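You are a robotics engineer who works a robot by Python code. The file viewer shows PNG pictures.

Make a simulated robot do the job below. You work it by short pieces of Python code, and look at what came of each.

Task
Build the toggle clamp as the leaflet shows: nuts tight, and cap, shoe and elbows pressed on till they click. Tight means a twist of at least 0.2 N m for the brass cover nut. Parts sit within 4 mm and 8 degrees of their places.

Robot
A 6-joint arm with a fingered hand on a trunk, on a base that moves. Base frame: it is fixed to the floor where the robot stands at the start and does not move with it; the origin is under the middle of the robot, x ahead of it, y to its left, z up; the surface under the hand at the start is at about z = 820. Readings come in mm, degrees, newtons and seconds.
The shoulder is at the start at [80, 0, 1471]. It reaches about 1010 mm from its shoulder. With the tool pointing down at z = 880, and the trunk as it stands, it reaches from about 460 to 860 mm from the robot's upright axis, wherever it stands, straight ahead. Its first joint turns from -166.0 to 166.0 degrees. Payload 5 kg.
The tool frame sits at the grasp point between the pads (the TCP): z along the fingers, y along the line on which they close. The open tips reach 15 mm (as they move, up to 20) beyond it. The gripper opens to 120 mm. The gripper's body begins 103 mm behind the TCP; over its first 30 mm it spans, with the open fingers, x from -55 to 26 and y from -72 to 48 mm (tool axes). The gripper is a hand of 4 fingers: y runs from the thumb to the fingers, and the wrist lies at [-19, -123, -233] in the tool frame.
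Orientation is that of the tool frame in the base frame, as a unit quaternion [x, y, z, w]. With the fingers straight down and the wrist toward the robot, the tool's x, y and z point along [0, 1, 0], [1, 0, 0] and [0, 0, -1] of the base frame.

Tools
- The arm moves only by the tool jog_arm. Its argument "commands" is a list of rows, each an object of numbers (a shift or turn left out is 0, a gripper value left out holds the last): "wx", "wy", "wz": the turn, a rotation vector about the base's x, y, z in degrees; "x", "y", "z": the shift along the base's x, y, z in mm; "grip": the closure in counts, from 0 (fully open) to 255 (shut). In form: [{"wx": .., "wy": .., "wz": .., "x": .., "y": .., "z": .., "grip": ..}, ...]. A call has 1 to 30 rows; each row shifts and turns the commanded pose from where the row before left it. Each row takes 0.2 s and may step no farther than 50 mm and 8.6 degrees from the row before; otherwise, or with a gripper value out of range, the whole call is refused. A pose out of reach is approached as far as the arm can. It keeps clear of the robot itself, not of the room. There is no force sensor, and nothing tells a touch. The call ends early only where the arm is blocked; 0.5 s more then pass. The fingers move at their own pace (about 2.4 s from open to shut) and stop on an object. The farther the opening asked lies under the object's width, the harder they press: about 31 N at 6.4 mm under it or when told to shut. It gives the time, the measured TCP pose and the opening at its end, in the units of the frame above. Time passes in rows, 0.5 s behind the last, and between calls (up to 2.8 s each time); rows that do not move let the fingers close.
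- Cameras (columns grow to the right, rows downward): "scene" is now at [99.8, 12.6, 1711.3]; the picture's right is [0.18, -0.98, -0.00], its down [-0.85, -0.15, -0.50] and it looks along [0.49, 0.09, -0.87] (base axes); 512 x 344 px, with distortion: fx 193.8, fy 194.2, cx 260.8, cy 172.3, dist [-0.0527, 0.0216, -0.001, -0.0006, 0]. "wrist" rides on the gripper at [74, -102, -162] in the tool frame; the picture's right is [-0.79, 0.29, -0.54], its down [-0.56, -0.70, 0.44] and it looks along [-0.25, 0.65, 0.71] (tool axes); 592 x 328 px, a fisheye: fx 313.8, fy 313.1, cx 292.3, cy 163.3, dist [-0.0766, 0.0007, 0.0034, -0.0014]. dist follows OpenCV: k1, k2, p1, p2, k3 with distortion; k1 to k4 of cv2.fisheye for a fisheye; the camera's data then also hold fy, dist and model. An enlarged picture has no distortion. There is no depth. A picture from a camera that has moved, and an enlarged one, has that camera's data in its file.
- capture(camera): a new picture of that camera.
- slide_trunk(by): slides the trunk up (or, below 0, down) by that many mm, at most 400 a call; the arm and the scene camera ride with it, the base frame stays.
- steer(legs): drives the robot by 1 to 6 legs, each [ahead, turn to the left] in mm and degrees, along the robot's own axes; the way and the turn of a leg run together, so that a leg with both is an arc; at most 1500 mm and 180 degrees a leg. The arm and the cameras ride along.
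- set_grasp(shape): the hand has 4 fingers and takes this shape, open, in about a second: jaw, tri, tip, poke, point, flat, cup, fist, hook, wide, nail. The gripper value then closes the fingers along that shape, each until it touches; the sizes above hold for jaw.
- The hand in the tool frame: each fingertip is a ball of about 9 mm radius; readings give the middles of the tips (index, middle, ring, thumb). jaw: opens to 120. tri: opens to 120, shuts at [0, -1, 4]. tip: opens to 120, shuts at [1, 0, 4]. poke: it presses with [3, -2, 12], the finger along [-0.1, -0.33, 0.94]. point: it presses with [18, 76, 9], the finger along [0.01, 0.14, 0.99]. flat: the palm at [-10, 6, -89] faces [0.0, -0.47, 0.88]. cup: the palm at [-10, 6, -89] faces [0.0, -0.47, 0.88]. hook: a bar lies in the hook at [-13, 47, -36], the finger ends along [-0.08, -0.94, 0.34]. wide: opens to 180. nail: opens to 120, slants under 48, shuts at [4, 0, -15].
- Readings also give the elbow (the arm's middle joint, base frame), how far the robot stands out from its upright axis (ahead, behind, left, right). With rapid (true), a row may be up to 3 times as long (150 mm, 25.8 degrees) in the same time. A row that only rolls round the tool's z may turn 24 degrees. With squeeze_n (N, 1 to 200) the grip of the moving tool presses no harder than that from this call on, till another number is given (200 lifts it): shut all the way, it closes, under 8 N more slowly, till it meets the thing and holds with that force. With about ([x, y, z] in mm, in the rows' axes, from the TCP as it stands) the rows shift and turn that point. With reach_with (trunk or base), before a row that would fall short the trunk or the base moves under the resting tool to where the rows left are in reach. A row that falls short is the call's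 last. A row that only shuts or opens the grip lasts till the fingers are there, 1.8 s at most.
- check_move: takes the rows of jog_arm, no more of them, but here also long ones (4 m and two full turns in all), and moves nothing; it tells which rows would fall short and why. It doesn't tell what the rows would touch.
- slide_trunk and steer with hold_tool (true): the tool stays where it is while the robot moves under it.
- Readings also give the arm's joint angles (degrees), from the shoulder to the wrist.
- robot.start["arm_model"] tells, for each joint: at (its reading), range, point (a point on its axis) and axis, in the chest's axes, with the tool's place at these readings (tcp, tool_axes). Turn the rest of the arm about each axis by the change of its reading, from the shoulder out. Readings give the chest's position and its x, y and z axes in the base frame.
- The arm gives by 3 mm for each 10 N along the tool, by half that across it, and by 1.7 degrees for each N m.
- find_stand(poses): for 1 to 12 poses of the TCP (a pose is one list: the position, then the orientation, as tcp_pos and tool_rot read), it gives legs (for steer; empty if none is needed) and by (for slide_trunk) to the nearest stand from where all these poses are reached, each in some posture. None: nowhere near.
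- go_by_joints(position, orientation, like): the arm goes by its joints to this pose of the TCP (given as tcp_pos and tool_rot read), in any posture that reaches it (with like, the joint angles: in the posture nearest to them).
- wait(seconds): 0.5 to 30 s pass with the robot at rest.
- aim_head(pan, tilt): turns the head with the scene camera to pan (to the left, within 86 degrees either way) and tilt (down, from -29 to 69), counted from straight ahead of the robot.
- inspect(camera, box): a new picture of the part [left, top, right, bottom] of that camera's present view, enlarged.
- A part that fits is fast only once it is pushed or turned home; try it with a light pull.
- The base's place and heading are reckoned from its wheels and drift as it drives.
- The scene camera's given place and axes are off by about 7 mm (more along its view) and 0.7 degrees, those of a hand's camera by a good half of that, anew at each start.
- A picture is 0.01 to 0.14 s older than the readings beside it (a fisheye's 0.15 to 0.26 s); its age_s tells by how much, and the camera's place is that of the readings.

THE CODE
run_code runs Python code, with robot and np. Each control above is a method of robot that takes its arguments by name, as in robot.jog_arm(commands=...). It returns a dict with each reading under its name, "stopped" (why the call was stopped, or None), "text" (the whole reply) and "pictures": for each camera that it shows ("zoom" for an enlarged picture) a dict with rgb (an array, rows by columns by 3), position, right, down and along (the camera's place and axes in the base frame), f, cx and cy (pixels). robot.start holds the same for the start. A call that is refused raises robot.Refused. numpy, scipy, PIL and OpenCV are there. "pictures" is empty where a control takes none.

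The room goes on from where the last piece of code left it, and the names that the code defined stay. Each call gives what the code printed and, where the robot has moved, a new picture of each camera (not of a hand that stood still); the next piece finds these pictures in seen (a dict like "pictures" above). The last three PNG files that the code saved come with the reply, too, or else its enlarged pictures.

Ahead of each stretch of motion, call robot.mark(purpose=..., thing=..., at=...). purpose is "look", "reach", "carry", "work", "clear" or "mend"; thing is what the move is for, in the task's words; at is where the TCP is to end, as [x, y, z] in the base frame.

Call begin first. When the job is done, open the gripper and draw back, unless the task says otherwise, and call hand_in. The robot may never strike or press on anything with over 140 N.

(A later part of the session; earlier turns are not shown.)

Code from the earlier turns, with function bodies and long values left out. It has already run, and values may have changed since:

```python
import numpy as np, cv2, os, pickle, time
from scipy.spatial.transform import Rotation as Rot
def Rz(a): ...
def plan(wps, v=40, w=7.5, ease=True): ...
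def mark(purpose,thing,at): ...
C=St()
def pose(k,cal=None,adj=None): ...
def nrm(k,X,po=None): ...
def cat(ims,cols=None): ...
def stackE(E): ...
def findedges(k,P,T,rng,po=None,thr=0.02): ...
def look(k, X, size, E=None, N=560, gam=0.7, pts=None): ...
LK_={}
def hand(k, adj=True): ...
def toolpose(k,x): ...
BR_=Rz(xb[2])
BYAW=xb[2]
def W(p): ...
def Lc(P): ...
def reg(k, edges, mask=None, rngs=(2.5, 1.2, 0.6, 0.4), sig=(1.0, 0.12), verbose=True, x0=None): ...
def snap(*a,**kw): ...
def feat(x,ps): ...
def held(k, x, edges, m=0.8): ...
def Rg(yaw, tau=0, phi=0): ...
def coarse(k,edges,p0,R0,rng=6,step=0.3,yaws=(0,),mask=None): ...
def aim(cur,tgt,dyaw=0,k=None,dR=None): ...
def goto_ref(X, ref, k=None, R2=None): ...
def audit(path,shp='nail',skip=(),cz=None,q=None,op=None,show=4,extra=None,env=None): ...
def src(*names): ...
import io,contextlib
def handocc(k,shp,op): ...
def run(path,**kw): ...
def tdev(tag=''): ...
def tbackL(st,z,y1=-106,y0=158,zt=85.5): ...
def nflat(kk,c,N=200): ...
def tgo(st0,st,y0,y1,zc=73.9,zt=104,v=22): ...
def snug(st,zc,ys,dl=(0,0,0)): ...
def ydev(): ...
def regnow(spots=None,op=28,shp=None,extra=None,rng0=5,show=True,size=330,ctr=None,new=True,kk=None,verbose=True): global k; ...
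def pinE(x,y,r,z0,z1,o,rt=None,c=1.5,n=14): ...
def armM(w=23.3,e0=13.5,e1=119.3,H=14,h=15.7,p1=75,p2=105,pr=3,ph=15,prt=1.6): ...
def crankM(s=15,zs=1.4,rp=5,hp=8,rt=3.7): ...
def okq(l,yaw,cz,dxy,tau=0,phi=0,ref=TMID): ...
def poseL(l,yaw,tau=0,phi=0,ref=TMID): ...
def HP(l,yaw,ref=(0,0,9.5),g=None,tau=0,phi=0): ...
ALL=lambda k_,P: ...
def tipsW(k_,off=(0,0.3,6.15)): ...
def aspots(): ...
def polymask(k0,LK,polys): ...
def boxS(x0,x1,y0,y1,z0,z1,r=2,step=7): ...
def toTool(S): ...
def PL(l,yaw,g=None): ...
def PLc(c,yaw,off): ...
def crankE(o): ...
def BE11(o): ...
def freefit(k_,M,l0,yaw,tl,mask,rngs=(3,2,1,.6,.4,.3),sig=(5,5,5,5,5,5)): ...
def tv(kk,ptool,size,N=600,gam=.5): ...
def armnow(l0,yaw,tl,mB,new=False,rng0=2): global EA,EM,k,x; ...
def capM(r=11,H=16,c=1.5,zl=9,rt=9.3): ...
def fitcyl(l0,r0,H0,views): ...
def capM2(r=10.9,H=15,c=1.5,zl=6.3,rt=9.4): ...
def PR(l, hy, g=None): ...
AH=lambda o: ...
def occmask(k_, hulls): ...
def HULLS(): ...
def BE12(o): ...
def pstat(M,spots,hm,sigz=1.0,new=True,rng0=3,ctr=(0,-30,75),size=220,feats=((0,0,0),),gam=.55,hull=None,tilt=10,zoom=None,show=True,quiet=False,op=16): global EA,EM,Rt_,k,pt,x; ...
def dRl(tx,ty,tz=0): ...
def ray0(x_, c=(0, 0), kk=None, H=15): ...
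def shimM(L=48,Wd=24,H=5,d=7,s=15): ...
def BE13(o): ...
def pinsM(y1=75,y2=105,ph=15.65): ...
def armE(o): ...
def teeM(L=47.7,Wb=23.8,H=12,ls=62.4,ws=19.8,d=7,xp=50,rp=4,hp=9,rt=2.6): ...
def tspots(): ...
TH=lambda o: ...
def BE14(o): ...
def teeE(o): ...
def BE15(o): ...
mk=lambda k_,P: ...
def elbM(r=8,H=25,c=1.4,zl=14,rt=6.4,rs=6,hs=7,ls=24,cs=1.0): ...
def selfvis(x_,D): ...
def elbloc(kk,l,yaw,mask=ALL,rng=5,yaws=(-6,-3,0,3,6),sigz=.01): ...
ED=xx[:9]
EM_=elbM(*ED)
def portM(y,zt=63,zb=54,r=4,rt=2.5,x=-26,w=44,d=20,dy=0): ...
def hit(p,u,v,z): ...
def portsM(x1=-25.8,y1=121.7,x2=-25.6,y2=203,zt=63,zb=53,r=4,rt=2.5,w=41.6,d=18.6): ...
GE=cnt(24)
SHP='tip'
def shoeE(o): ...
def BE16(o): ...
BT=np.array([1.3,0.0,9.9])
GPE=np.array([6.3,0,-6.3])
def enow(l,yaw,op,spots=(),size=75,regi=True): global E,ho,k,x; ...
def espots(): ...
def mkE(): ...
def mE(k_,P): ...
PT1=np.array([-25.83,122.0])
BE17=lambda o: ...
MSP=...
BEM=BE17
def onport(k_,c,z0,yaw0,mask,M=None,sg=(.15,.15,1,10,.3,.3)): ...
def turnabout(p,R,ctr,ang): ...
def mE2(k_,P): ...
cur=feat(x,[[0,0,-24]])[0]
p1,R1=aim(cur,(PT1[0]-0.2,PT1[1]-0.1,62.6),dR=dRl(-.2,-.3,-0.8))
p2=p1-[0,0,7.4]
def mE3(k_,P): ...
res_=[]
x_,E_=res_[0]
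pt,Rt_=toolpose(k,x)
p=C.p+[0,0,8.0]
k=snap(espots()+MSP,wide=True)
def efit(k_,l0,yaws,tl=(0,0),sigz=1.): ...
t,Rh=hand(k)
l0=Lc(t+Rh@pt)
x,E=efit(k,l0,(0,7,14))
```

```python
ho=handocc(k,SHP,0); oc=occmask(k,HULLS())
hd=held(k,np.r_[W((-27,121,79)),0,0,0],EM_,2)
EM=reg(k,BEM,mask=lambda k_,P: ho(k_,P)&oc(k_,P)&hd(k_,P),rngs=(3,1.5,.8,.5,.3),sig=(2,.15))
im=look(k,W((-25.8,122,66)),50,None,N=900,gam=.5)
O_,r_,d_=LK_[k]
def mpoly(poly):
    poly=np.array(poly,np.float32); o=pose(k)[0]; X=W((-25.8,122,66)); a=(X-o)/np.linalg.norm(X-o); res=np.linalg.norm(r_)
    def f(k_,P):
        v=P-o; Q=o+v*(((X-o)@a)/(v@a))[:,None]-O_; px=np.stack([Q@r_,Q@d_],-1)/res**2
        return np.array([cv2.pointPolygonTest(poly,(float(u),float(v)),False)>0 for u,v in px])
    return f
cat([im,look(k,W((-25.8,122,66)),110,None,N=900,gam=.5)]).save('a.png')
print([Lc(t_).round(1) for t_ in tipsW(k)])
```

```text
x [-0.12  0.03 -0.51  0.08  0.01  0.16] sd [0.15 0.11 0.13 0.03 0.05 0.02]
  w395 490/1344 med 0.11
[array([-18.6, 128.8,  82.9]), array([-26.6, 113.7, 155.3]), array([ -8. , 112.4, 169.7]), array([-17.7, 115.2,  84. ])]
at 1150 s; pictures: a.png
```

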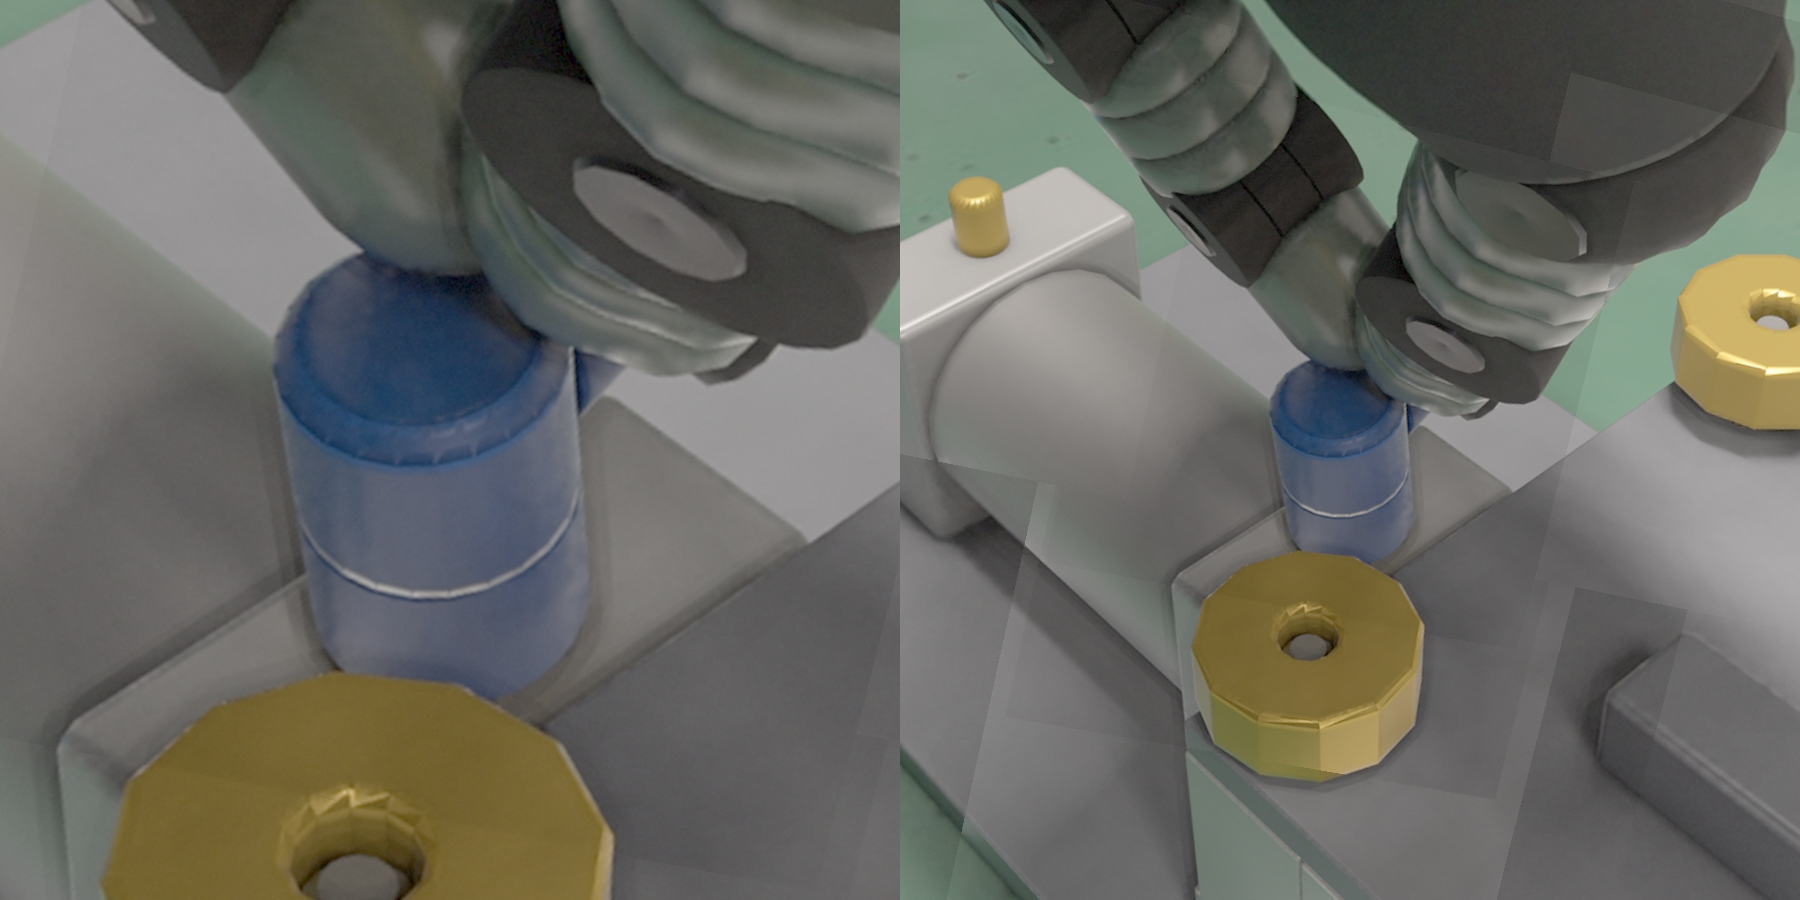

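```python
mk_=mpoly([(250,300),(340,240),(420,290),(520,350),(640,372),(640,420),(610,690),(500,690),(440,670),(330,665),(280,600)])
for yw in (-10,0,10,20):
    sv=selfvis(np.r_[W((*PT1,76)),BYAW+yw,0,0],ED)
    x_,E_=freefit(k,EM_,(*PT1,76),yw,(0,0),lambda k_,P: mk_(k_,P),rngs=(1.2,.8,.5,.3),sig=(.5,.5,2,10,2,2))
    if yw==10: xE,EE=x_,E_
im=look(k,W((-25.8,122,66)),50,EE,N=900,gam=.5); cat([im]).save('a.png')
```

```text
x [460.46 177.98 891.84  -7.19   2.28   0.06] sd [ 0.27  0.34  0.42 10.    0.52  0.48]
  w395 68/160 med 0.10
  local [-26.44 122.35  75.43] yaw -10.00 tilt [ 2.28 -0.05]
x [460.46 177.98 891.84   5.39   2.28   0.05] sd [0.27 0.34 0.42 1.02 0.52 0.48]
  w395 70/160 med 0.09
  local [-26.44 122.35  75.43] yaw 2.58 tilt [ 2.28 -0.06]
x [460.45 178.07 891.62  16.45   2.86  -0.8 ] sd [0.27 0.34 0.42 0.93 0.49 0.52]
  w395 69/160 med 0.09
  local [-26.44 122.44  75.21] yaw 13.63 tilt [ 2.82 -0.94]
x [460.45 177.97 891.8   21.94   2.56  -0.17] sd [0.27 0.34 0.42 1.24 0.53 0.53]
  w395 68/160 med 0.10
  local [-26.45 122.34  75.39] yaw 19.12 tilt [ 2.55 -0.3 ]
at 1150 s; pictures: a.png
```

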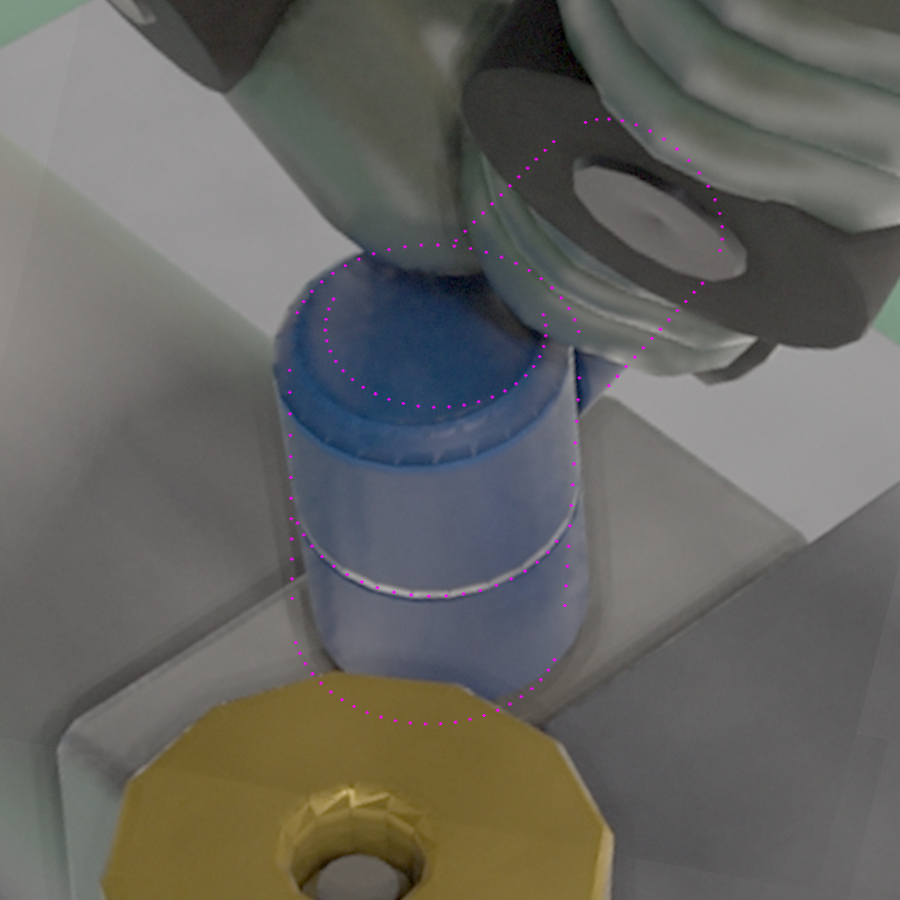

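```python
R_=[]
for l0,tl in [((-29.5,120.5,78),(3,-10)),((-31,119,80),(5,-12)),((-28.5,121.5,76.5),(2,-8)),((-32.5,117.5,82.5),(5,-12))]:
    x_,E_=freefit(k,EM_,l0,10,tl,lambda k_,P: mk_(k_,P),rngs=(1.2,.8,.5,.3,.25),sig=(8,8,8,20,8,8)); R_.append((x_,E_)); print(feat(x_,[[0,0,-24],[0,0,-13.5]]).round(1), ray0(x_,PT1,H=19))
xE,EE=R_[0]
im=look(k,W((-25.8,122,66)),50,EE,N=900,gam=.5); cat([im]).save('a.png')
```

```text
x [456.75 174.79 895.49  12.81   5.42  -9.27] sd [ 0.4   0.5   0.62 20.    0.32  0.29]
  w395 87/160 med 0.04
  local [-30.3  119.35  79.08] yaw 10.00 tilt [ 4.95 -9.53]
[[-26.3 121.4  55.5]
 [-28.1 120.5  65.8]] [-26.05 122.2   58.76]
x [456.72 174.75 895.54  12.81   5.43  -9.29] sd [ 0.4   0.5   0.63 20.    0.32  0.29]
  w395 87/160 med 0.04
  local [-30.33 119.31  79.12] yaw 10.00 tilt [ 4.97 -9.54]
[[-26.4 121.4  55.5]
 [-28.1 120.5  65.9]] [-26.05 122.2   58.76]
x [456.77 174.81 895.46  11.4    5.4   -9.26] sd [0.4  0.5  0.62 1.15 0.32 0.29]
  w395 88/160 med 0.04
  local [-30.28 119.37  79.05] yaw 8.59 tilt [ 4.94 -9.52]
[[-26.3 121.4  55.5]
 [-28.  120.5  65.8]] [-26.05 122.2   58.75]
x [456.69 174.72 895.58  12.81   5.45  -9.29] sd [ 0.41  0.51  0.63 20.    0.32  0.29]
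  w395 87/160 med 0.04
  local [-30.36 119.28  79.17] yaw 10.00 tilt [ 4.98 -9.55]
[[-26.4 121.4  55.6]
 [-28.1 120.4  65.9]] [-26.05 122.2   58.77]
at 1150 s; pictures: a.png
```

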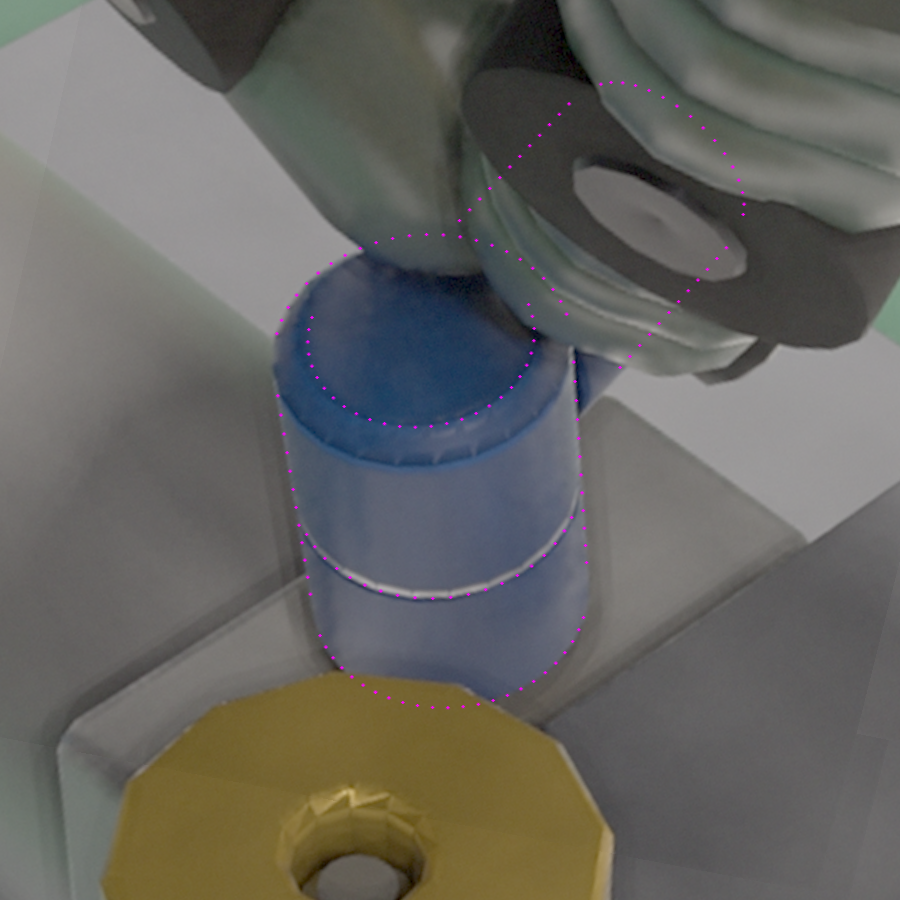

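```python
print(GE,GPE,BT)
pO,RO,_=HP((PT1[0]+6.3,PT1[1],69.5+22),90,ref=BT,tau=-20,phi=3)
print(Lc(pO),Lc(C.p),np.degrees(Rot.from_matrix(RO@C.R.T).as_rotvec()))
mark('mend','free the fingers from the near blue elbow and open them for a new grip',pO)
pa=[(C.p+[0.4,0,2.5],C.R,255),(C.p+[0.8,0,5.5],C.R,255)]
Cp,CR=C.p.copy(),C.R.copy(); C.p,C.R=pa[-1][0],pa[-1][1]; pb=plan([(pO,RO,GE)],v=2,w=2.5); C.p,C.R=Cp,CR
pa+=pb; audit(pa,'tip',skip=('port1',))
run(pa+[pa[-1]]*3)
k=snap([(W((-20,122,68)),60)]+MSP,wide=True); ho=handocc(k,SHP,24); oc=occmask(k,HULLS()); hd=held(k,np.r_[W((-27,121,78)),BYAW,0,0],EM_,2)
EM=reg(k,BEM,mask=lambda k_,P: ho(k_,P)&oc(k_,P)&hd(k_,P),rngs=(3,1.5,.8,.5,.3),sig=(2,.15))
cat([look(k,W((-22,122,68)),60,None,N=900,gam=.5)]).save('a.png')
```

```text
206.0 [ 6.3  0.  -6.3] [1.3 0.  9.9]
[-17.65 121.22 100.98] [-19.31 119.98  91.84] [-0.39 -2.13 -4.4 ]
margins [156.9  60.5  39.9 122.9  29.9  77. ] err 0.01 max step [0.7 1.2 1.5 1.1 2.4 1.7]
rows 4 [(14.6, 'thumb', 'nutNL', 0), (17.7, 'thumb', 'frame', 0), (21.3, 'thumb', 'handle', 2), (22.2, 'thumb', 'cyl', 0)]
t 1151.1 tcp [469.4, 177.5, 917.8] yaw 93.0 dev [0.1 0.2 0.5] [-0.4   0.55  0.22] open 23.9 elb [78.8, -2.7, 1107.9] q [ -7  -5 107  39 -81 -91] stop None
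view w396
x [-1.    0.24  0.12 -0.02  0.05  0.03] sd [0.16 0.13 0.14 0.03 0.05 0.03]
  w396 484/1344 med 0.14
at 1151 s; pictures: scene, wrist, a.png
```

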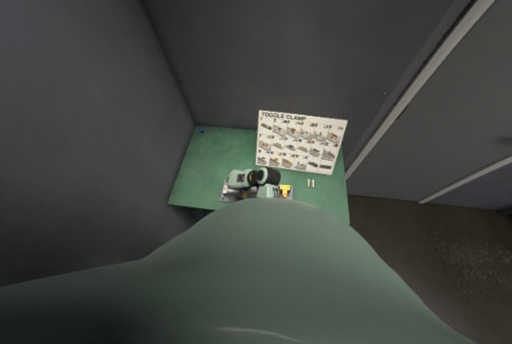

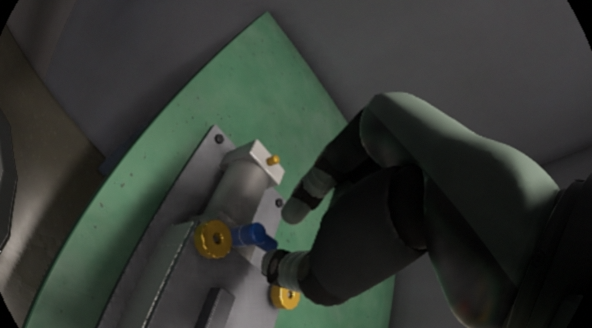

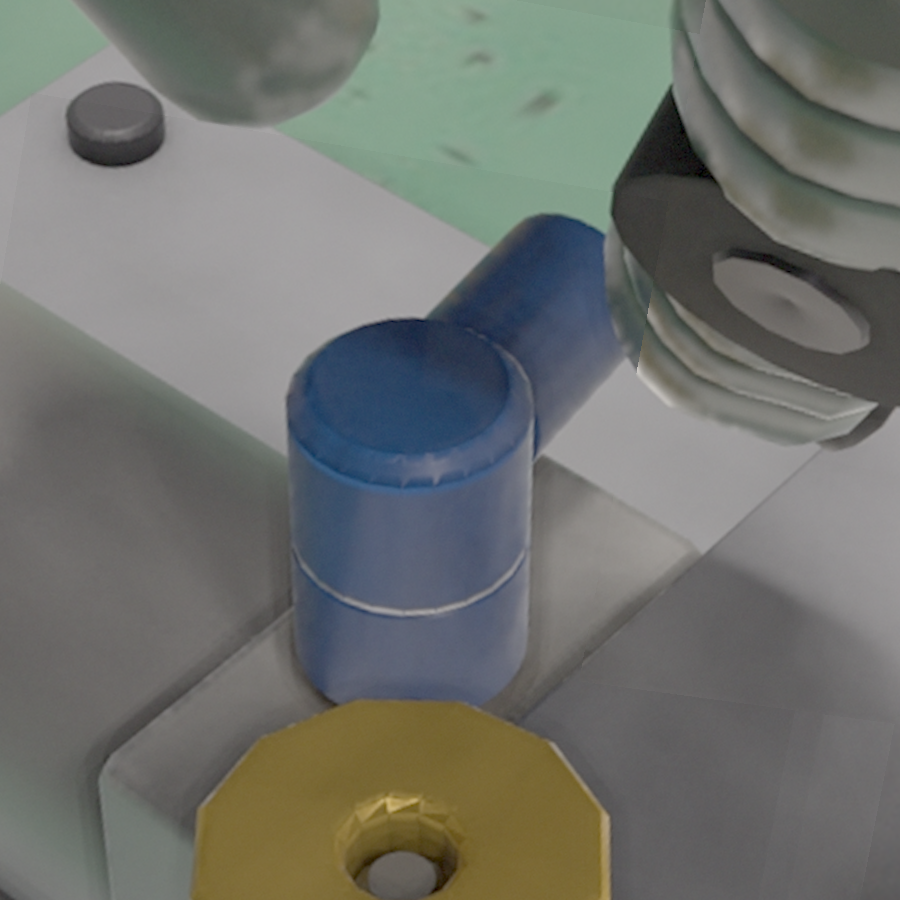

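```python
def eport(k_,c,z0,yaw0,op,sg=(.4,.4,1.5,10,2,2),show=True):
    ho=handocc(k_,SHP,op); oc=occmask(k_,HULLS()); sv=selfvis(np.r_[W((*c,z0)),BYAW+yaw0,0,0],ED)
    mk=lambda kk,P: ho(kk,P)&oc(kk,P)&sv(kk,P)
    x_,E_=freefit(k_,EM_,(*c,z0),yaw0,(0,0),mk,rngs=(1.5,1,.6,.4,.3,.25),sig=sg)
    print('  bottom',feat(x_,[[0,0,-24.18]]).round(2),'on axis',ray0(x_,c,kk=k_,H=24.18))
    P,T=stackE(E_); m=mk(k_,P)
    if show: cat([look(k_,W((c[0]+4,c[1],z0-8)),60,[(P[m],T[m])],N=900,gam=.5)]).save('a.png')
    return x_
xE=eport(k,PT1,76.5,2,24)
xE=eport(k,PT1,76.5,6,24)
```

```text
x [460.7  177.28 893.22  10.51   1.14  -0.28] sd [0.21 0.2  0.29 0.35 0.28 0.27]
  w396 112/160 med 0.06
  local [-26.24 121.64  76.81] yaw 7.70 tilt [ 1.13 -0.34]
  bottom [[-26.1  122.12  52.64]] on axis [-26.   122.2   52.51]
x [460.74 177.31 893.17  10.59   1.13  -0.27] sd [0.21 0.2  0.29 0.36 0.28 0.27]
  w396 115/160 med 0.06
  local [-26.19 121.67  76.76] yaw 7.78 tilt [ 1.11 -0.33]
  bottom [[-26.06 122.14  52.59]] on axis [-26.   122.19  52.5 ]
at 1151 s; pictures: a.png
```

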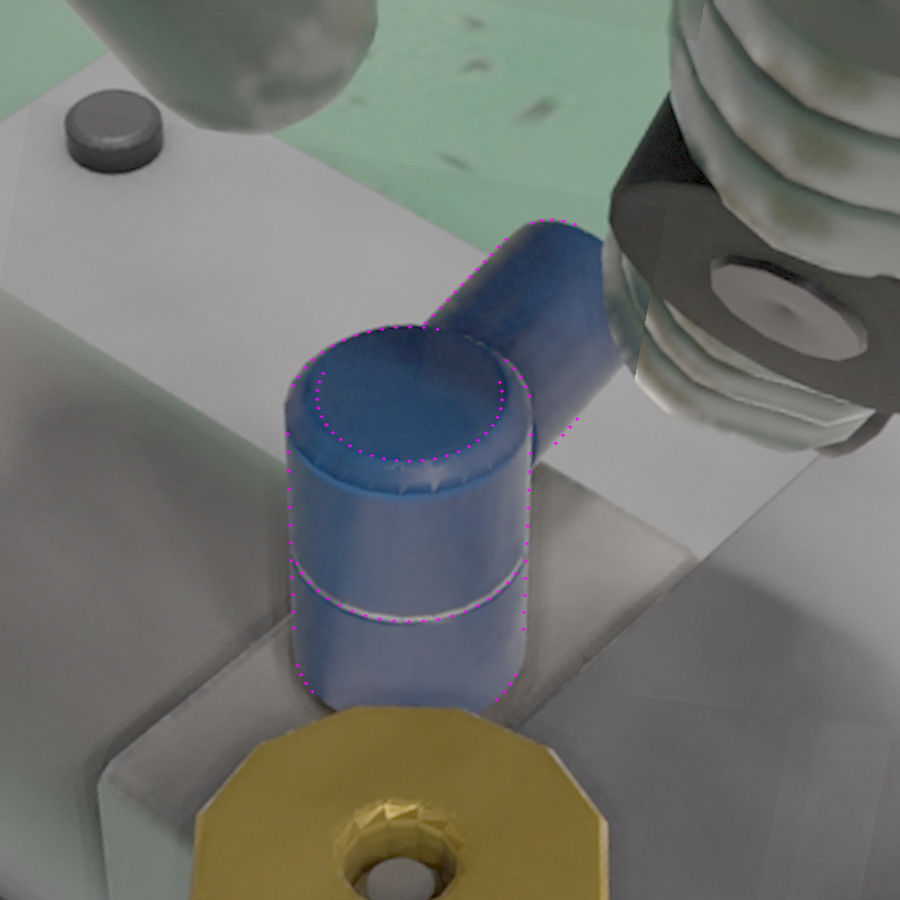

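```python
print(C.r['fingertips'], [Lc(t_).round(1) for t_ in tipsW(k)])
for hy,tau,phi in [(104,-20,3),(96,-20,3),(104,-12,3),(96,-12,3),(104,-5,3),(96,-5,3),(104,-12,0),(96,-12,0)]:
    p,R,g=HP((*PT1,70.5),hy,ref=BT,tau=tau,phi=phi,g=GE)
    print(hy,tau,phi); audit([(p,R,g)],'tip',op=24,skip=('port1',),show=3)
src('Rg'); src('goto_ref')
```

```text
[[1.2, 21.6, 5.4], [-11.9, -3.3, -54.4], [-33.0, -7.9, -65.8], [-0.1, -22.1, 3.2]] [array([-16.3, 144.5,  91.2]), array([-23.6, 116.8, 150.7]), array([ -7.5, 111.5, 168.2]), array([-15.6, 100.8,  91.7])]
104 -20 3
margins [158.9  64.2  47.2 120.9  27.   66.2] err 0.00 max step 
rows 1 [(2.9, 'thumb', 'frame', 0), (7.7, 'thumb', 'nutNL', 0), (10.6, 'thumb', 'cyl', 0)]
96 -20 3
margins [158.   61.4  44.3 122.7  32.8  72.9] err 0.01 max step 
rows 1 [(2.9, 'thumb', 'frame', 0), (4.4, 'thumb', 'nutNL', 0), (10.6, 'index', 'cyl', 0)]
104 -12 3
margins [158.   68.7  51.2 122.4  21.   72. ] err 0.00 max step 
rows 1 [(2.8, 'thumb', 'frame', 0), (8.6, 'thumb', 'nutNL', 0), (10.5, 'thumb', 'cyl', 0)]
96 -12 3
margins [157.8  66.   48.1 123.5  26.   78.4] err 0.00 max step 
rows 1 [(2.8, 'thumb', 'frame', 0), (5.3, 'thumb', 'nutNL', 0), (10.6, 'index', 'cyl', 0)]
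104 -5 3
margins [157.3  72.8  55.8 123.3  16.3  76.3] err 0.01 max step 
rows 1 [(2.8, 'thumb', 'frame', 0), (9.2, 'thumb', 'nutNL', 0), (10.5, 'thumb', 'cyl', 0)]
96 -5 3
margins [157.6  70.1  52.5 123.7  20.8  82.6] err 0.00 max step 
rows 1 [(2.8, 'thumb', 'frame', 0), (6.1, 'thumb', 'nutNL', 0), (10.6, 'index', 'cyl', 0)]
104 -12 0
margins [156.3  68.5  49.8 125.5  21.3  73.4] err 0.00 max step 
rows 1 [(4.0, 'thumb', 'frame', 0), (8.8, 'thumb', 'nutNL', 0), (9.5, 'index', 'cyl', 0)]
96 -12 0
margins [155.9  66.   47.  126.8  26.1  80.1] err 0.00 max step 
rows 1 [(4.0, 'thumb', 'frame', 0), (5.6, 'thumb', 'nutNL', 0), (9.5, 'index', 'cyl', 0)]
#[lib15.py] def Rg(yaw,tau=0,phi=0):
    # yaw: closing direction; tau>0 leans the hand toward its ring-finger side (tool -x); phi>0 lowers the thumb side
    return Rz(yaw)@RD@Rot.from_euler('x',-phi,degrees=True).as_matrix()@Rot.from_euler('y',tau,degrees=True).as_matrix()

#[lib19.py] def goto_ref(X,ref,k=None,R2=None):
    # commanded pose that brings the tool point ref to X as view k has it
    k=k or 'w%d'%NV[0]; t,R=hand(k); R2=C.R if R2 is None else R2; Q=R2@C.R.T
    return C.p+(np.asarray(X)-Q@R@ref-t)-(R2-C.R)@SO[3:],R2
at 1151 s; pictures: none, as the robot has not moved
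```

```python
R2=Rg(102+BYAW,-14,1.5)
X=W((-26.0,122.0,71.2))
p,R=goto_ref(X,BT,R2=R2)
mark('reach','near blue elbow on port 1, by its body',p)
pa=plan([(p+[0,0,9],R,None),(p,R,None)],v=5,w=4)
audit(pa,'tip',op=24,skip=('port1',))
run(pa+[pa[-1]]*3)
def elook(c,z0,yaw0,op,**kw):
    global k,EM,xE
    k=snap([(W((c[0]+5,c[1],68)),60)]+MSP,wide=True); ho=handocc(k,SHP,op); oc=occmask(k,HULLS()); hd=held(k,np.r_[W((*c,z0)),BYAW+yaw0,0,0],EM_,2)
    EM=reg(k,BEM,mask=lambda k_,P: ho(k_,P)&oc(k_,P)&hd(k_,P),rngs=(3,1.5,.8,.5,.3),sig=(2,.15))
    xE=eport(k,c,z0,yaw0,op,**kw); tp=tipsW(k)
    print('tips rel',[(Lc(t_)-Lc(xE[:3])).round(1).tolist() for t_ in (tp[0],tp[3])],'mid',(Lc((tp[0]+tp[3])/2)-Lc(xE[:3])).round(2),'axis in tool',hand(k)[1].T@(xE[:3]-[0,0,5.5]-hand(k)[0]),C.r['fingertips'][0],C.r['fingertips'][3])
elook(PT1,76.7,8,24)
```

```text
margins [157.1  61.2  40.6 123.9  22.7  73. ] err 0.01 max step [0.2 1.4 1.7 0.4 3.  1.6]
rows 8 [(3.9, 'thumb', 'frame', 7), (5.1, 'thumb', 'nutNL', 7), (10.5, 'index', 'cyl', 7), (13.0, 'thumb', 'handle', 7)]
t 1153.4 tcp [462.1, 177.7, 897.5] yaw 104.8 dev [1.5 1.2 0.7] [-0.49  0.54  0.03] open 23.9 elb [119.7, 5.5, 1105.7] q [ -7   1  98  40 -92 -98] stop None
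view w397
x [-0.18 -0.54  0.25 -0.04  0.1   0.12] sd [0.22 0.16 0.15 0.04 0.07 0.03]
  w397 443/1344 med 0.15
x [460.8  177.39 893.06  10.34   1.44  -0.05] sd [0.17 0.27 0.32 0.51 0.3  0.29]
  w397 85/160 med 0.06
  local [-26.12 121.75  76.65] yaw 7.52 tilt [ 1.44 -0.12]
  bottom [[-26.07 122.35  52.48]] on axis [-26.16 122.23  52.64]
tips rel [[-3.0, 22.2, -6.7], [6.9, -20.4, -5.2]] mid [ 1.96  0.86 -5.94] axis in tool [ 2.49 -0.37  9.54] [1.2, 21.6, 5.4] [-0.1, -22.1, 3.2]
at 1153 s; pictures: scene, wrist, a.png
```

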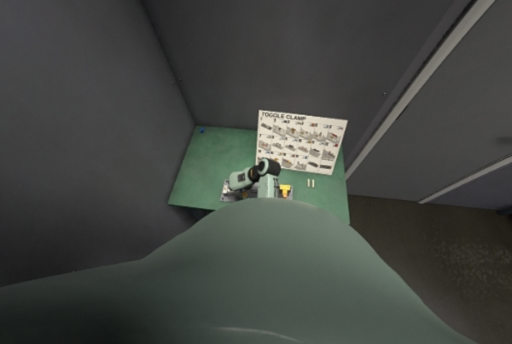

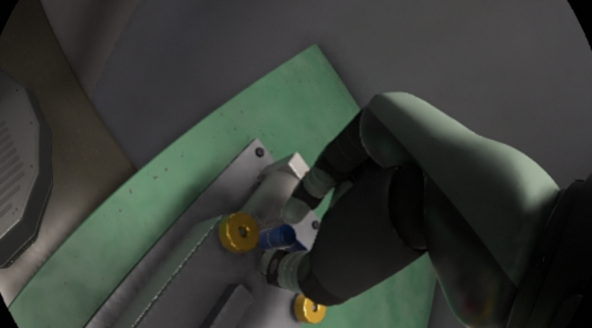

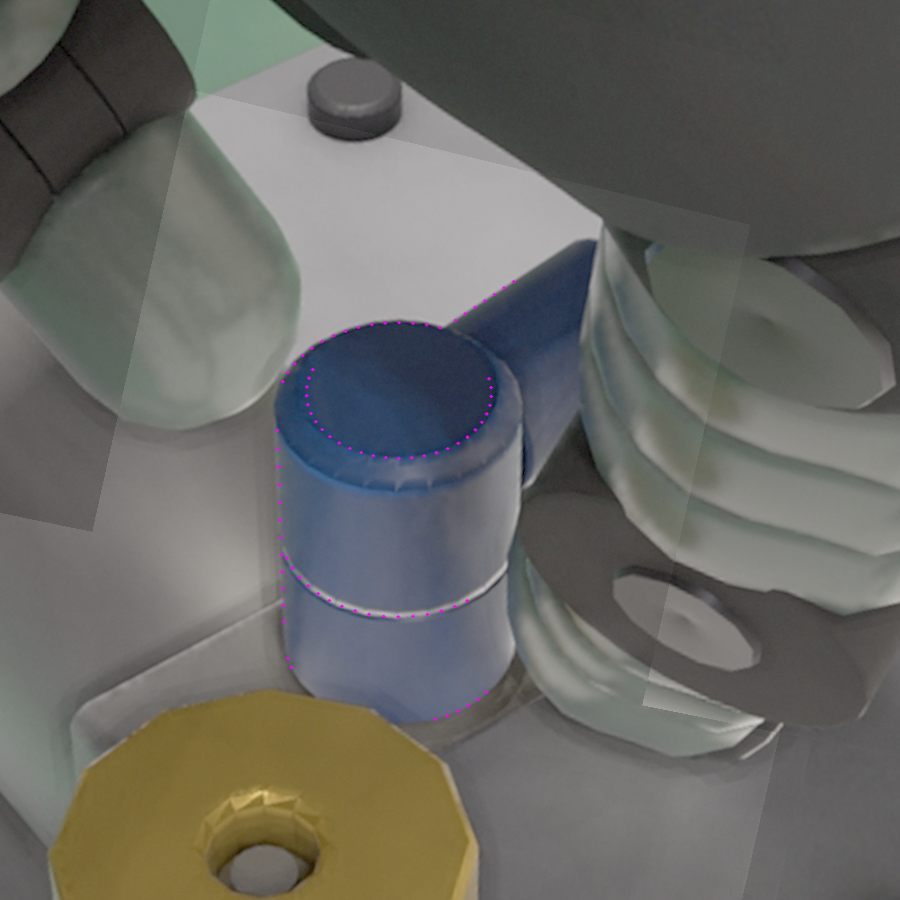

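```python
p=C.p+BR_@[-1.6,-0.5,0.2]
run([(p,C.R,GE)]*3)
elook(PT1,76.7,8,24)
```

```text
t 1154.1 tcp [459.7, 177.3, 895.5] yaw 104.8 dev [ 0.7  1.4 -1.5] [-0.49  0.54  0.03] open 23.9 elb [119.8, 4.6, 1108.2] q [ -7   1  99  40 -92 -98] stop None
view w398
x [-0.62 -0.8   1.6  -0.03  0.06  0.05] sd [0.22 0.17 0.15 0.05 0.07 0.03]
  w398 381/1344 med 0.12
x [460.73 177.57 892.94   9.92   1.22  -0.4 ] sd [0.18 0.28 0.33 0.68 0.35 0.29]
  w398 75/160 med 0.05
  local [-26.19 121.93  76.53] yaw 7.11 tilt [ 1.2  -0.46]
  bottom [[-25.99 122.44  52.35]] on axis [-26.14 122.23  52.63]
tips rel [[-5.2, 21.7, -6.5], [4.7, -20.9, -4.9]] mid [-0.28  0.4  -5.7 ] axis in tool [ 0.32 -0.39 10.29] [1.2, 21.6, 5.4] [-0.1, -22.1, 3.2]
at 1154 s; pictures: scene, wrist, a.png
```

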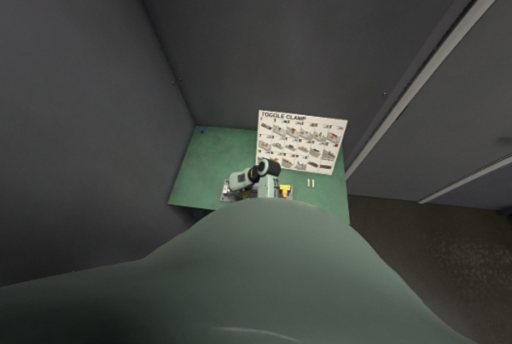

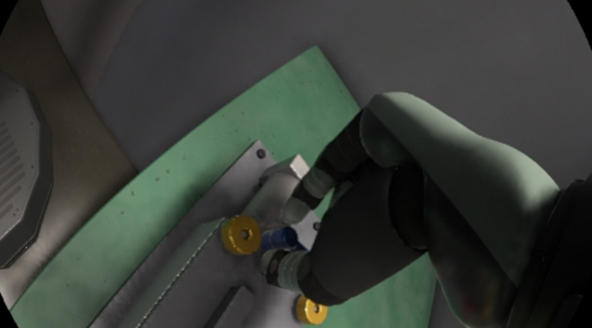

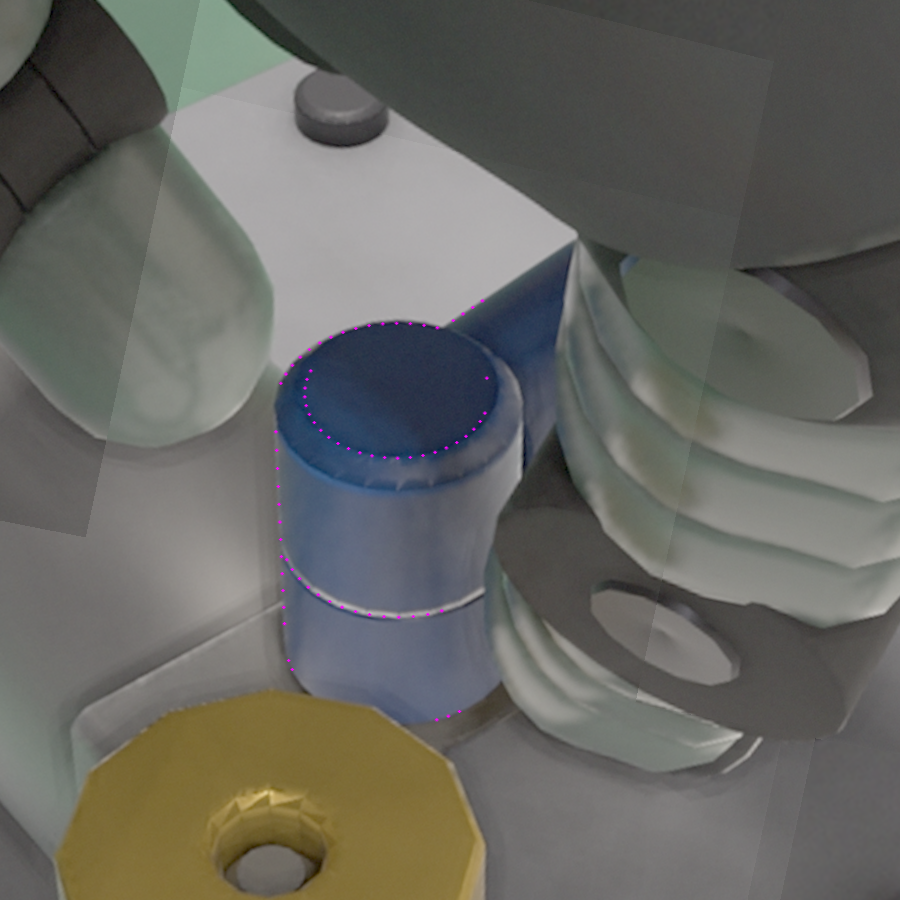

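```python
P1=C.p.copy(); R1=C.R.copy()
run([(P1,R1,255)]*2,squeeze_n=10)
print(C.r['fingertips'])
mark('work','turn near blue elbow spout to the far side',P1)
run([(*turnabout(P1,R1,PT1,a),255) for a in (-1.5,-3.5,-5.5,-7,-7.6,-7.6,-7.6,-7.6)])
elook(PT1,76.5,0,15)
```

```text
t 1155.8 tcp [459.2, 177.3, 895.6] yaw 104.8 dev [ 0.2  1.4 -1.4] [-0.49  0.54  0.03] open 13.6 elb [119.8, 4.6, 1108.2] q [ -7   1  99  40 -92 -98] stop None
[[3.1, 12.8, 4.7], [-10.6, -4.7, -65.8], [-32.9, -7.4, -74.0], [-0.6, -15.7, 3.1]]
t 1157.6 tcp [460.3, 176.6, 896.8] yaw 97.4 dev [ 1.5  0.1 -0.2] [-0.49  0.75  0.21] open 11.2 elb [101.6, 1.0, 1104.2] q [ -8  -2 101  38 -87 -92] stop None
view w399
x [-1.68 -0.19  0.61 -0.07  0.03 -0.03] sd [0.22 0.14 0.17 0.03 0.07 0.03]
  w399 406/1344 med 0.11
x [460.67 177.85 893.54   2.81   1.02   0.  ] sd [ 0.24  0.29  0.37 10.    0.62  0.35]
  w399 41/160 med 0.07
  local [-26.24 122.22  77.13] yaw -0.00 tilt [ 1.02 -0.05]
  bottom [[-26.22 122.65  52.95]] on axis [-26.36 122.5   53.17]
tips rel [[-3.3, 14.0, -7.4], [1.2, -15.0, -4.9]] mid [-1.03 -0.53 -6.19] axis in tool [ 0.01 -0.24  9.48] [2.6, 13.6, 5.0] [-0.2, -15.6, 2.5]
at 1158 s; pictures: scene, wrist, a.png
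```

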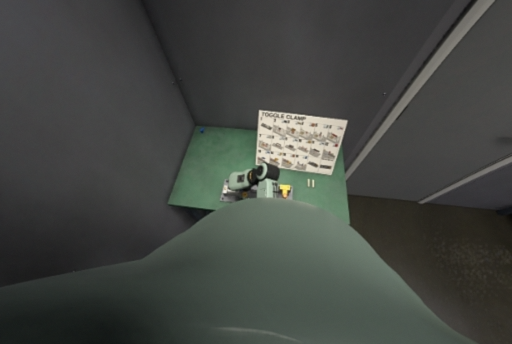

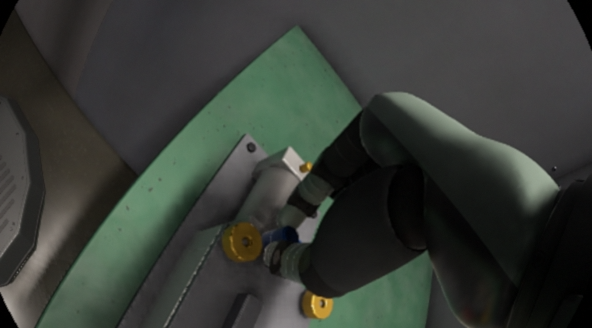

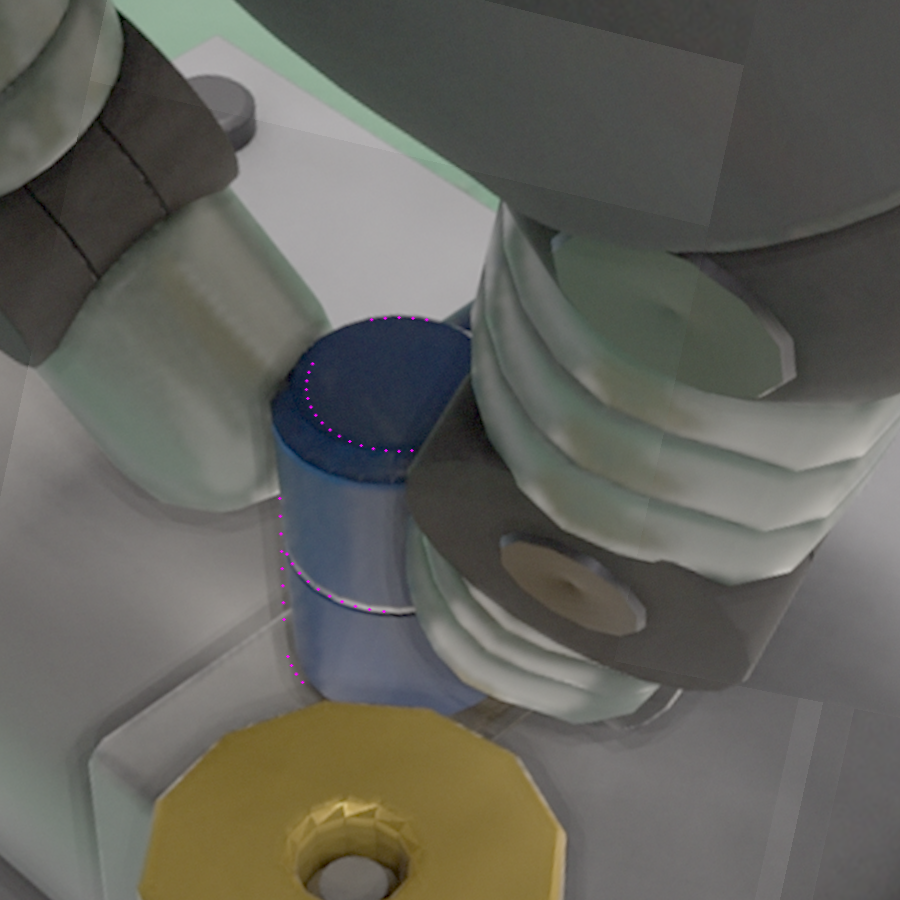

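```python
def toolmask(k0,poly,X):
    # a polygon drawn on the last look() of view k0, kept in the camera's normalised picture coordinates
    O_,r_,d_=LK_[k0]; pts=np.array([O_+r_*u+d_*v for u,v in poly]); pn=(nrm(k0,pts)*1000).astype(np.float32)
    return lambda kk,P: np.array([cv2.pointPolygonTest(pn,(float(a),float(b)),False)>0 for a,b in nrm(kk,P)*1000])
mB=toolmask(k,[(255,400),(300,335),(345,300),(440,290),(468,292),(466,372),(402,470),(404,610),(440,680),(460,695),(420,700),(335,696),(300,700),(270,620)],None)
for tl in [(0,0),(-2,-3)]:
  for yw in (-3,0,3,6):
    x_,E_=freefit(k,EM_,(-26.6,122.6,77),yw,tl,mB,rngs=(1,.6,.4,.3,.25),sig=(.5,.5,1,10,4,4))
print(feat(x_,[[0,0,-24.18]]))
P,T=stackE(E_); m=mB(k,P)
cat([look(k,W((-22,122,68)),45,[(P[m],T[m])],N=900,gam=.5)]).save('a.png')
```

```text
x [460.45 177.9  893.58   2.74   1.    -0.7 ] sd [0.25 0.32 0.39 1.   0.58 0.33]
  w399 60/160 med 0.07
  local [-26.46 122.28  77.16] yaw -0.07 tilt [ 0.96 -0.75]
x [460.43 177.91 893.57   2.65   1.02  -0.76] sd [0.25 0.32 0.39 0.99 0.58 0.33]
  w399 59/160 med 0.06
  local [-26.47 122.29  77.16] yaw -0.17 tilt [ 0.99 -0.81]
x [460.45 177.9  893.57   2.81   1.    -0.69] sd [0.25 0.32 0.39 1.   0.58 0.33]
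  w399 60/160 med 0.07
  local [-26.45 122.28  77.16] yaw -0.01 tilt [ 0.96 -0.74]
x [460.51 177.82 893.58   3.3    1.16  -0.47] sd [0.25 0.32 0.39 1.   0.6  0.33]
  w399 60/160 med 0.06
  local [-26.4  122.19  77.17] yaw 0.49 tilt [ 1.13 -0.52]
x [460.16 178.12 893.66   1.3   -1.34  -2.52] sd [0.25 0.32 0.39 1.02 0.61 0.3 ]
  w399 61/160 med 0.05
  local [-26.74 122.5   77.25] yaw -1.51 tilt [-1.46 -2.45]
x [460.16 178.11 893.65   1.38  -1.33  -2.5 ] sd [0.25 0.32 0.39 1.02 0.61 0.3 ]
  w399 60/160 med 0.05
  local [-26.73 122.5   77.24] yaw -1.43 tilt [-1.45 -2.44]
x [460.15 178.12 893.66   1.34  -1.34  -2.51] sd [0.25 0.32 0.39 1.02 0.61 0.3 ]
  w399 61/160 med 0.06
  local [-26.74 122.51  77.25] yaw -1.47 tilt [-1.46 -2.44]
x [460.16 178.13 893.65   1.41  -1.45  -2.51] sd [0.25 0.32 0.39 1.02 0.6  0.3 ]
  w399 61/160 med 0.05
  local [-26.73 122.52  77.24] yaw -1.40 tilt [-1.57 -2.44]
[[-25.7  121.86  53.09]]
at 1158 s; pictures: a.png
```

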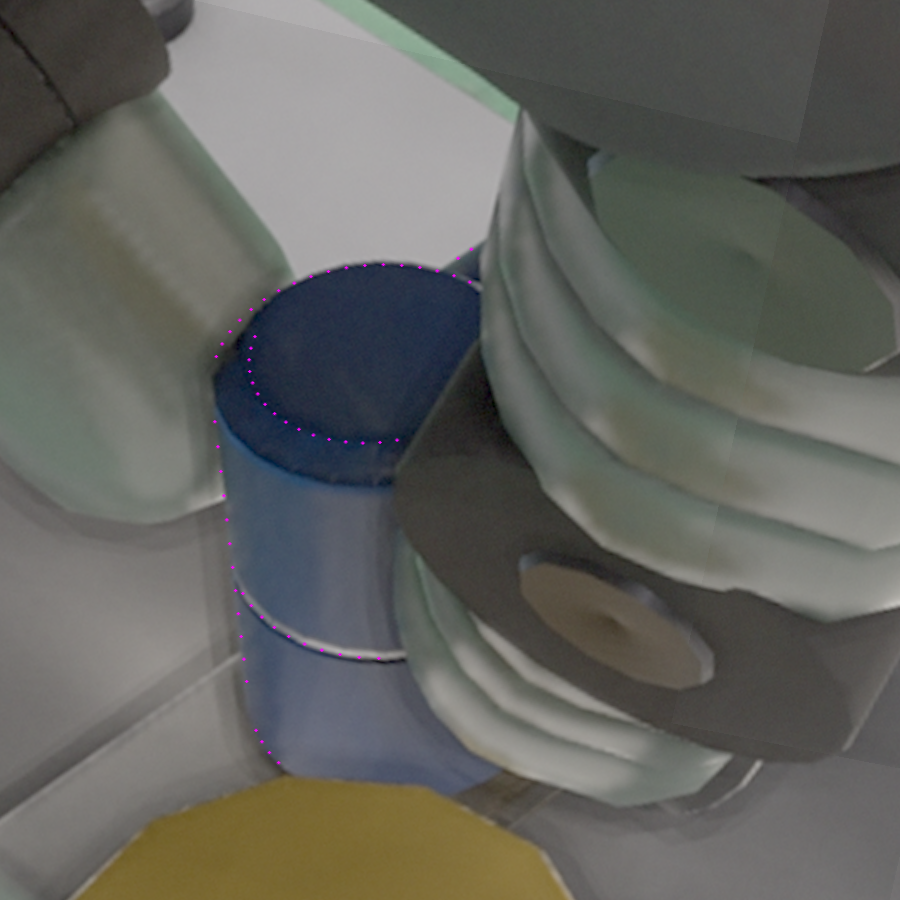

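```python
P1=C.p.copy(); R1=C.R.copy()
mark('work','press near blue elbow home on port 1',P1-[0,0,1.7])
P2=P1+BR_@[0.5,-0.3,0]
run([(P2+BR_@[-.06*d,0,-d],R1,255) for d in (.5,1.5,2.7,4,5.3,6.2,6.2,6.2,6.2)])
def eb(c,z0,yaw0,op=15,tl=(0,0),m_=None):
    global k,EM,xE
    m_=m_ or mB
    k=snap([(W((c[0]+5,c[1],68)),60)]+MSP,wide=True); ho=handocc(k,SHP,op); oc=occmask(k,HULLS()); hd=held(k,np.r_[W((*c,z0)),BYAW+yaw0,0,0],EM_,2)
    EM=reg(k,BEM,mask=lambda k_,P: ho(k_,P)&oc(k_,P)&hd(k_,P),rngs=(3,1.5,.8,.5,.3),sig=(2,.15))
    xE,E_=freefit(k,EM_,(*c,z0),yaw0,tl,m_,rngs=(1.5,1,.6,.4,.3,.25),sig=(.4,.4,1.5,10,3,3)); tp=tipsW(k)
    print('  bottom',feat(xE,[[0,0,-24.18]]).round(2),'on axis',ray0(xE,c,kk=k,H=24.18),'ring',ray0(xE,c,kk=k,H=12.89)+[0,0,12.89])
    print('tips rel',[(Lc(t_)-Lc(xE[:3])).round(1).tolist() for t_ in (tp[0],tp[3])],'hand z',Lc(hand(k)[0]).round(2),C.r['fingertips'][0],C.r['fingertips'][3])
    P,T=stackE(E_); m=m_(k,P)
    cat([look(k,W((c[0]+4,c[1],68)),45,[(P[m],T[m])],N=800,gam=.5)]).save('a.png')
eb(PT1,75.8,-1)
```

```text
t 1159.5 tcp [459.9, 176.2, 894.5] yaw 97.4 dev [1.  0.  3.7] [-0.24  0.42  0.23] open 11.2 elb [101.6, 1.0, 1104.2] q [ -7  -2 101  38 -87 -92] stop None
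view w400
x [-1.28  0.43  0.62 -0.03  0.06 -0.1 ] sd [0.23 0.14 0.17 0.03 0.08 0.03]
  w400 409/1344 med 0.12
x [460.88 177.66 891.91   2.06   1.01  -1.13] sd [0.22 0.28 0.34 0.99 0.53 0.31]
  w400 62/160 med 0.05
  local [-26.04 122.01  75.5 ] yaw -0.75 tilt [ 0.95 -1.18]
  bottom [[-25.54 122.42  51.32]] on axis [-25.89 122.05  51.86] ring [-25.91 122.08  75.71]
tips rel [[-3.2, 13.8, -7.9], [1.2, -15.2, -5.5]] hand z [-28.21 121.75  78.72] [2.6, 13.6, 5.0] [-0.2, -15.6, 2.5]
at 1160 s; pictures: scene, wrist, a.png
```

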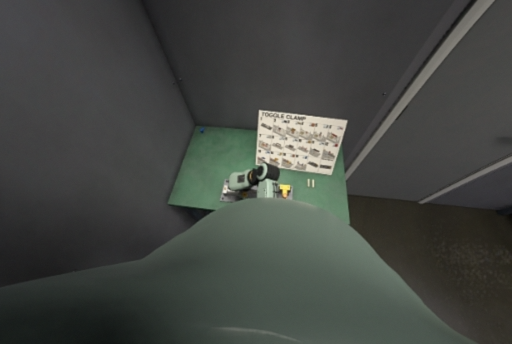

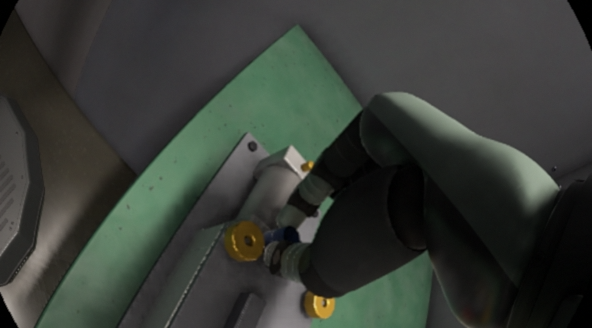

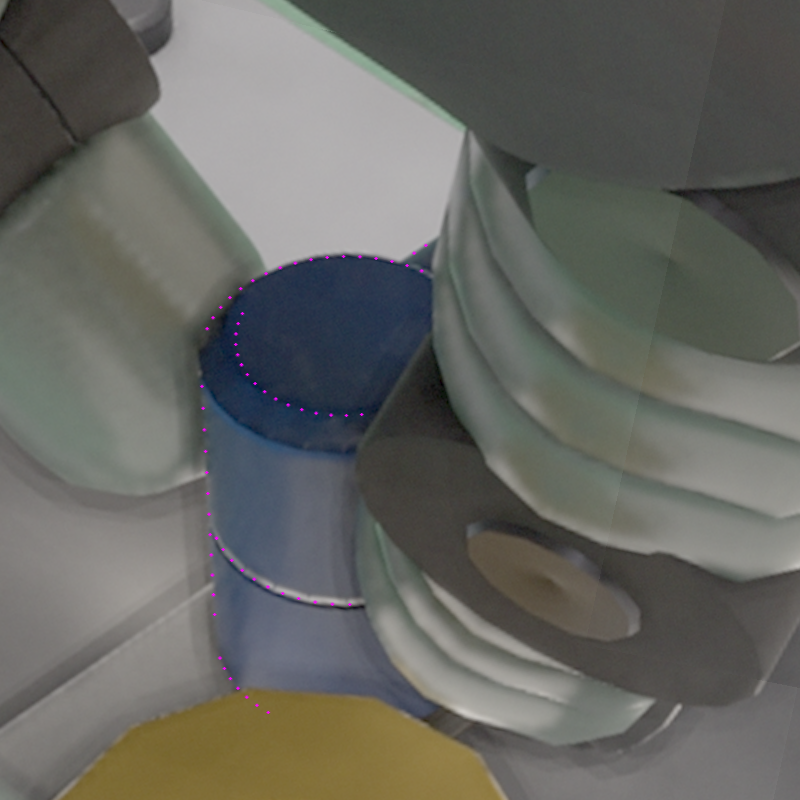

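```python
run([(P2+BR_@[-.06*d,0,-d],R1,255) for d in (7.4,8.4,8.4,8.4,8.4)])
run([(P2+BR_@[-.06*d,0,-d],R1,255) for d in (6.5,4.5,3,2.4,2.4,2.4,2.4)])
eb(PT1,75.8,-1)
```

```text
t 1160.6 tcp [460.0, 176.2, 894.0] yaw 97.4 dev [1.2 0.  5.4] [-0.24  0.31  0.23] open 11.3 elb [101.6, 1.0, 1104.2] q [ -7  -2 101  38 -86 -93] stop None
t 1162.1 tcp [460.1, 176.4, 895.0] yaw 97.4 dev [0.9 0.2 0.4] [-0.48  0.63  0.21] open 11.1 elb [101.6, 1.0, 1104.2] q [ -7  -2 101  38 -87 -92] stop None
view w401
x [-0.81  0.14  0.74 -0.03  0.07 -0.05] sd [0.23 0.14 0.16 0.03 0.08 0.03]
  w401 367/1344 med 0.11
x [461.05 177.46 891.93   2.04   1.54  -0.6 ] sd [0.23 0.28 0.35 0.99 0.54 0.31]
  w401 62/160 med 0.06
  local [-25.87 121.8   75.52] yaw -0.78 tilt [ 1.51 -0.68]
  bottom [[-25.59 122.44  51.35]] on axis [-25.92 122.09  51.88] ring [-25.84 122.01  75.71]
tips rel [[-3.5, 13.9, -7.4], [-0.6, -15.6, -5.6]] hand z [-28.24 121.63  79.34] [2.6, 13.6, 5.0] [1.5, -16.0, 2.8]
at 1162 s; pictures: scene, wrist, a.png
```

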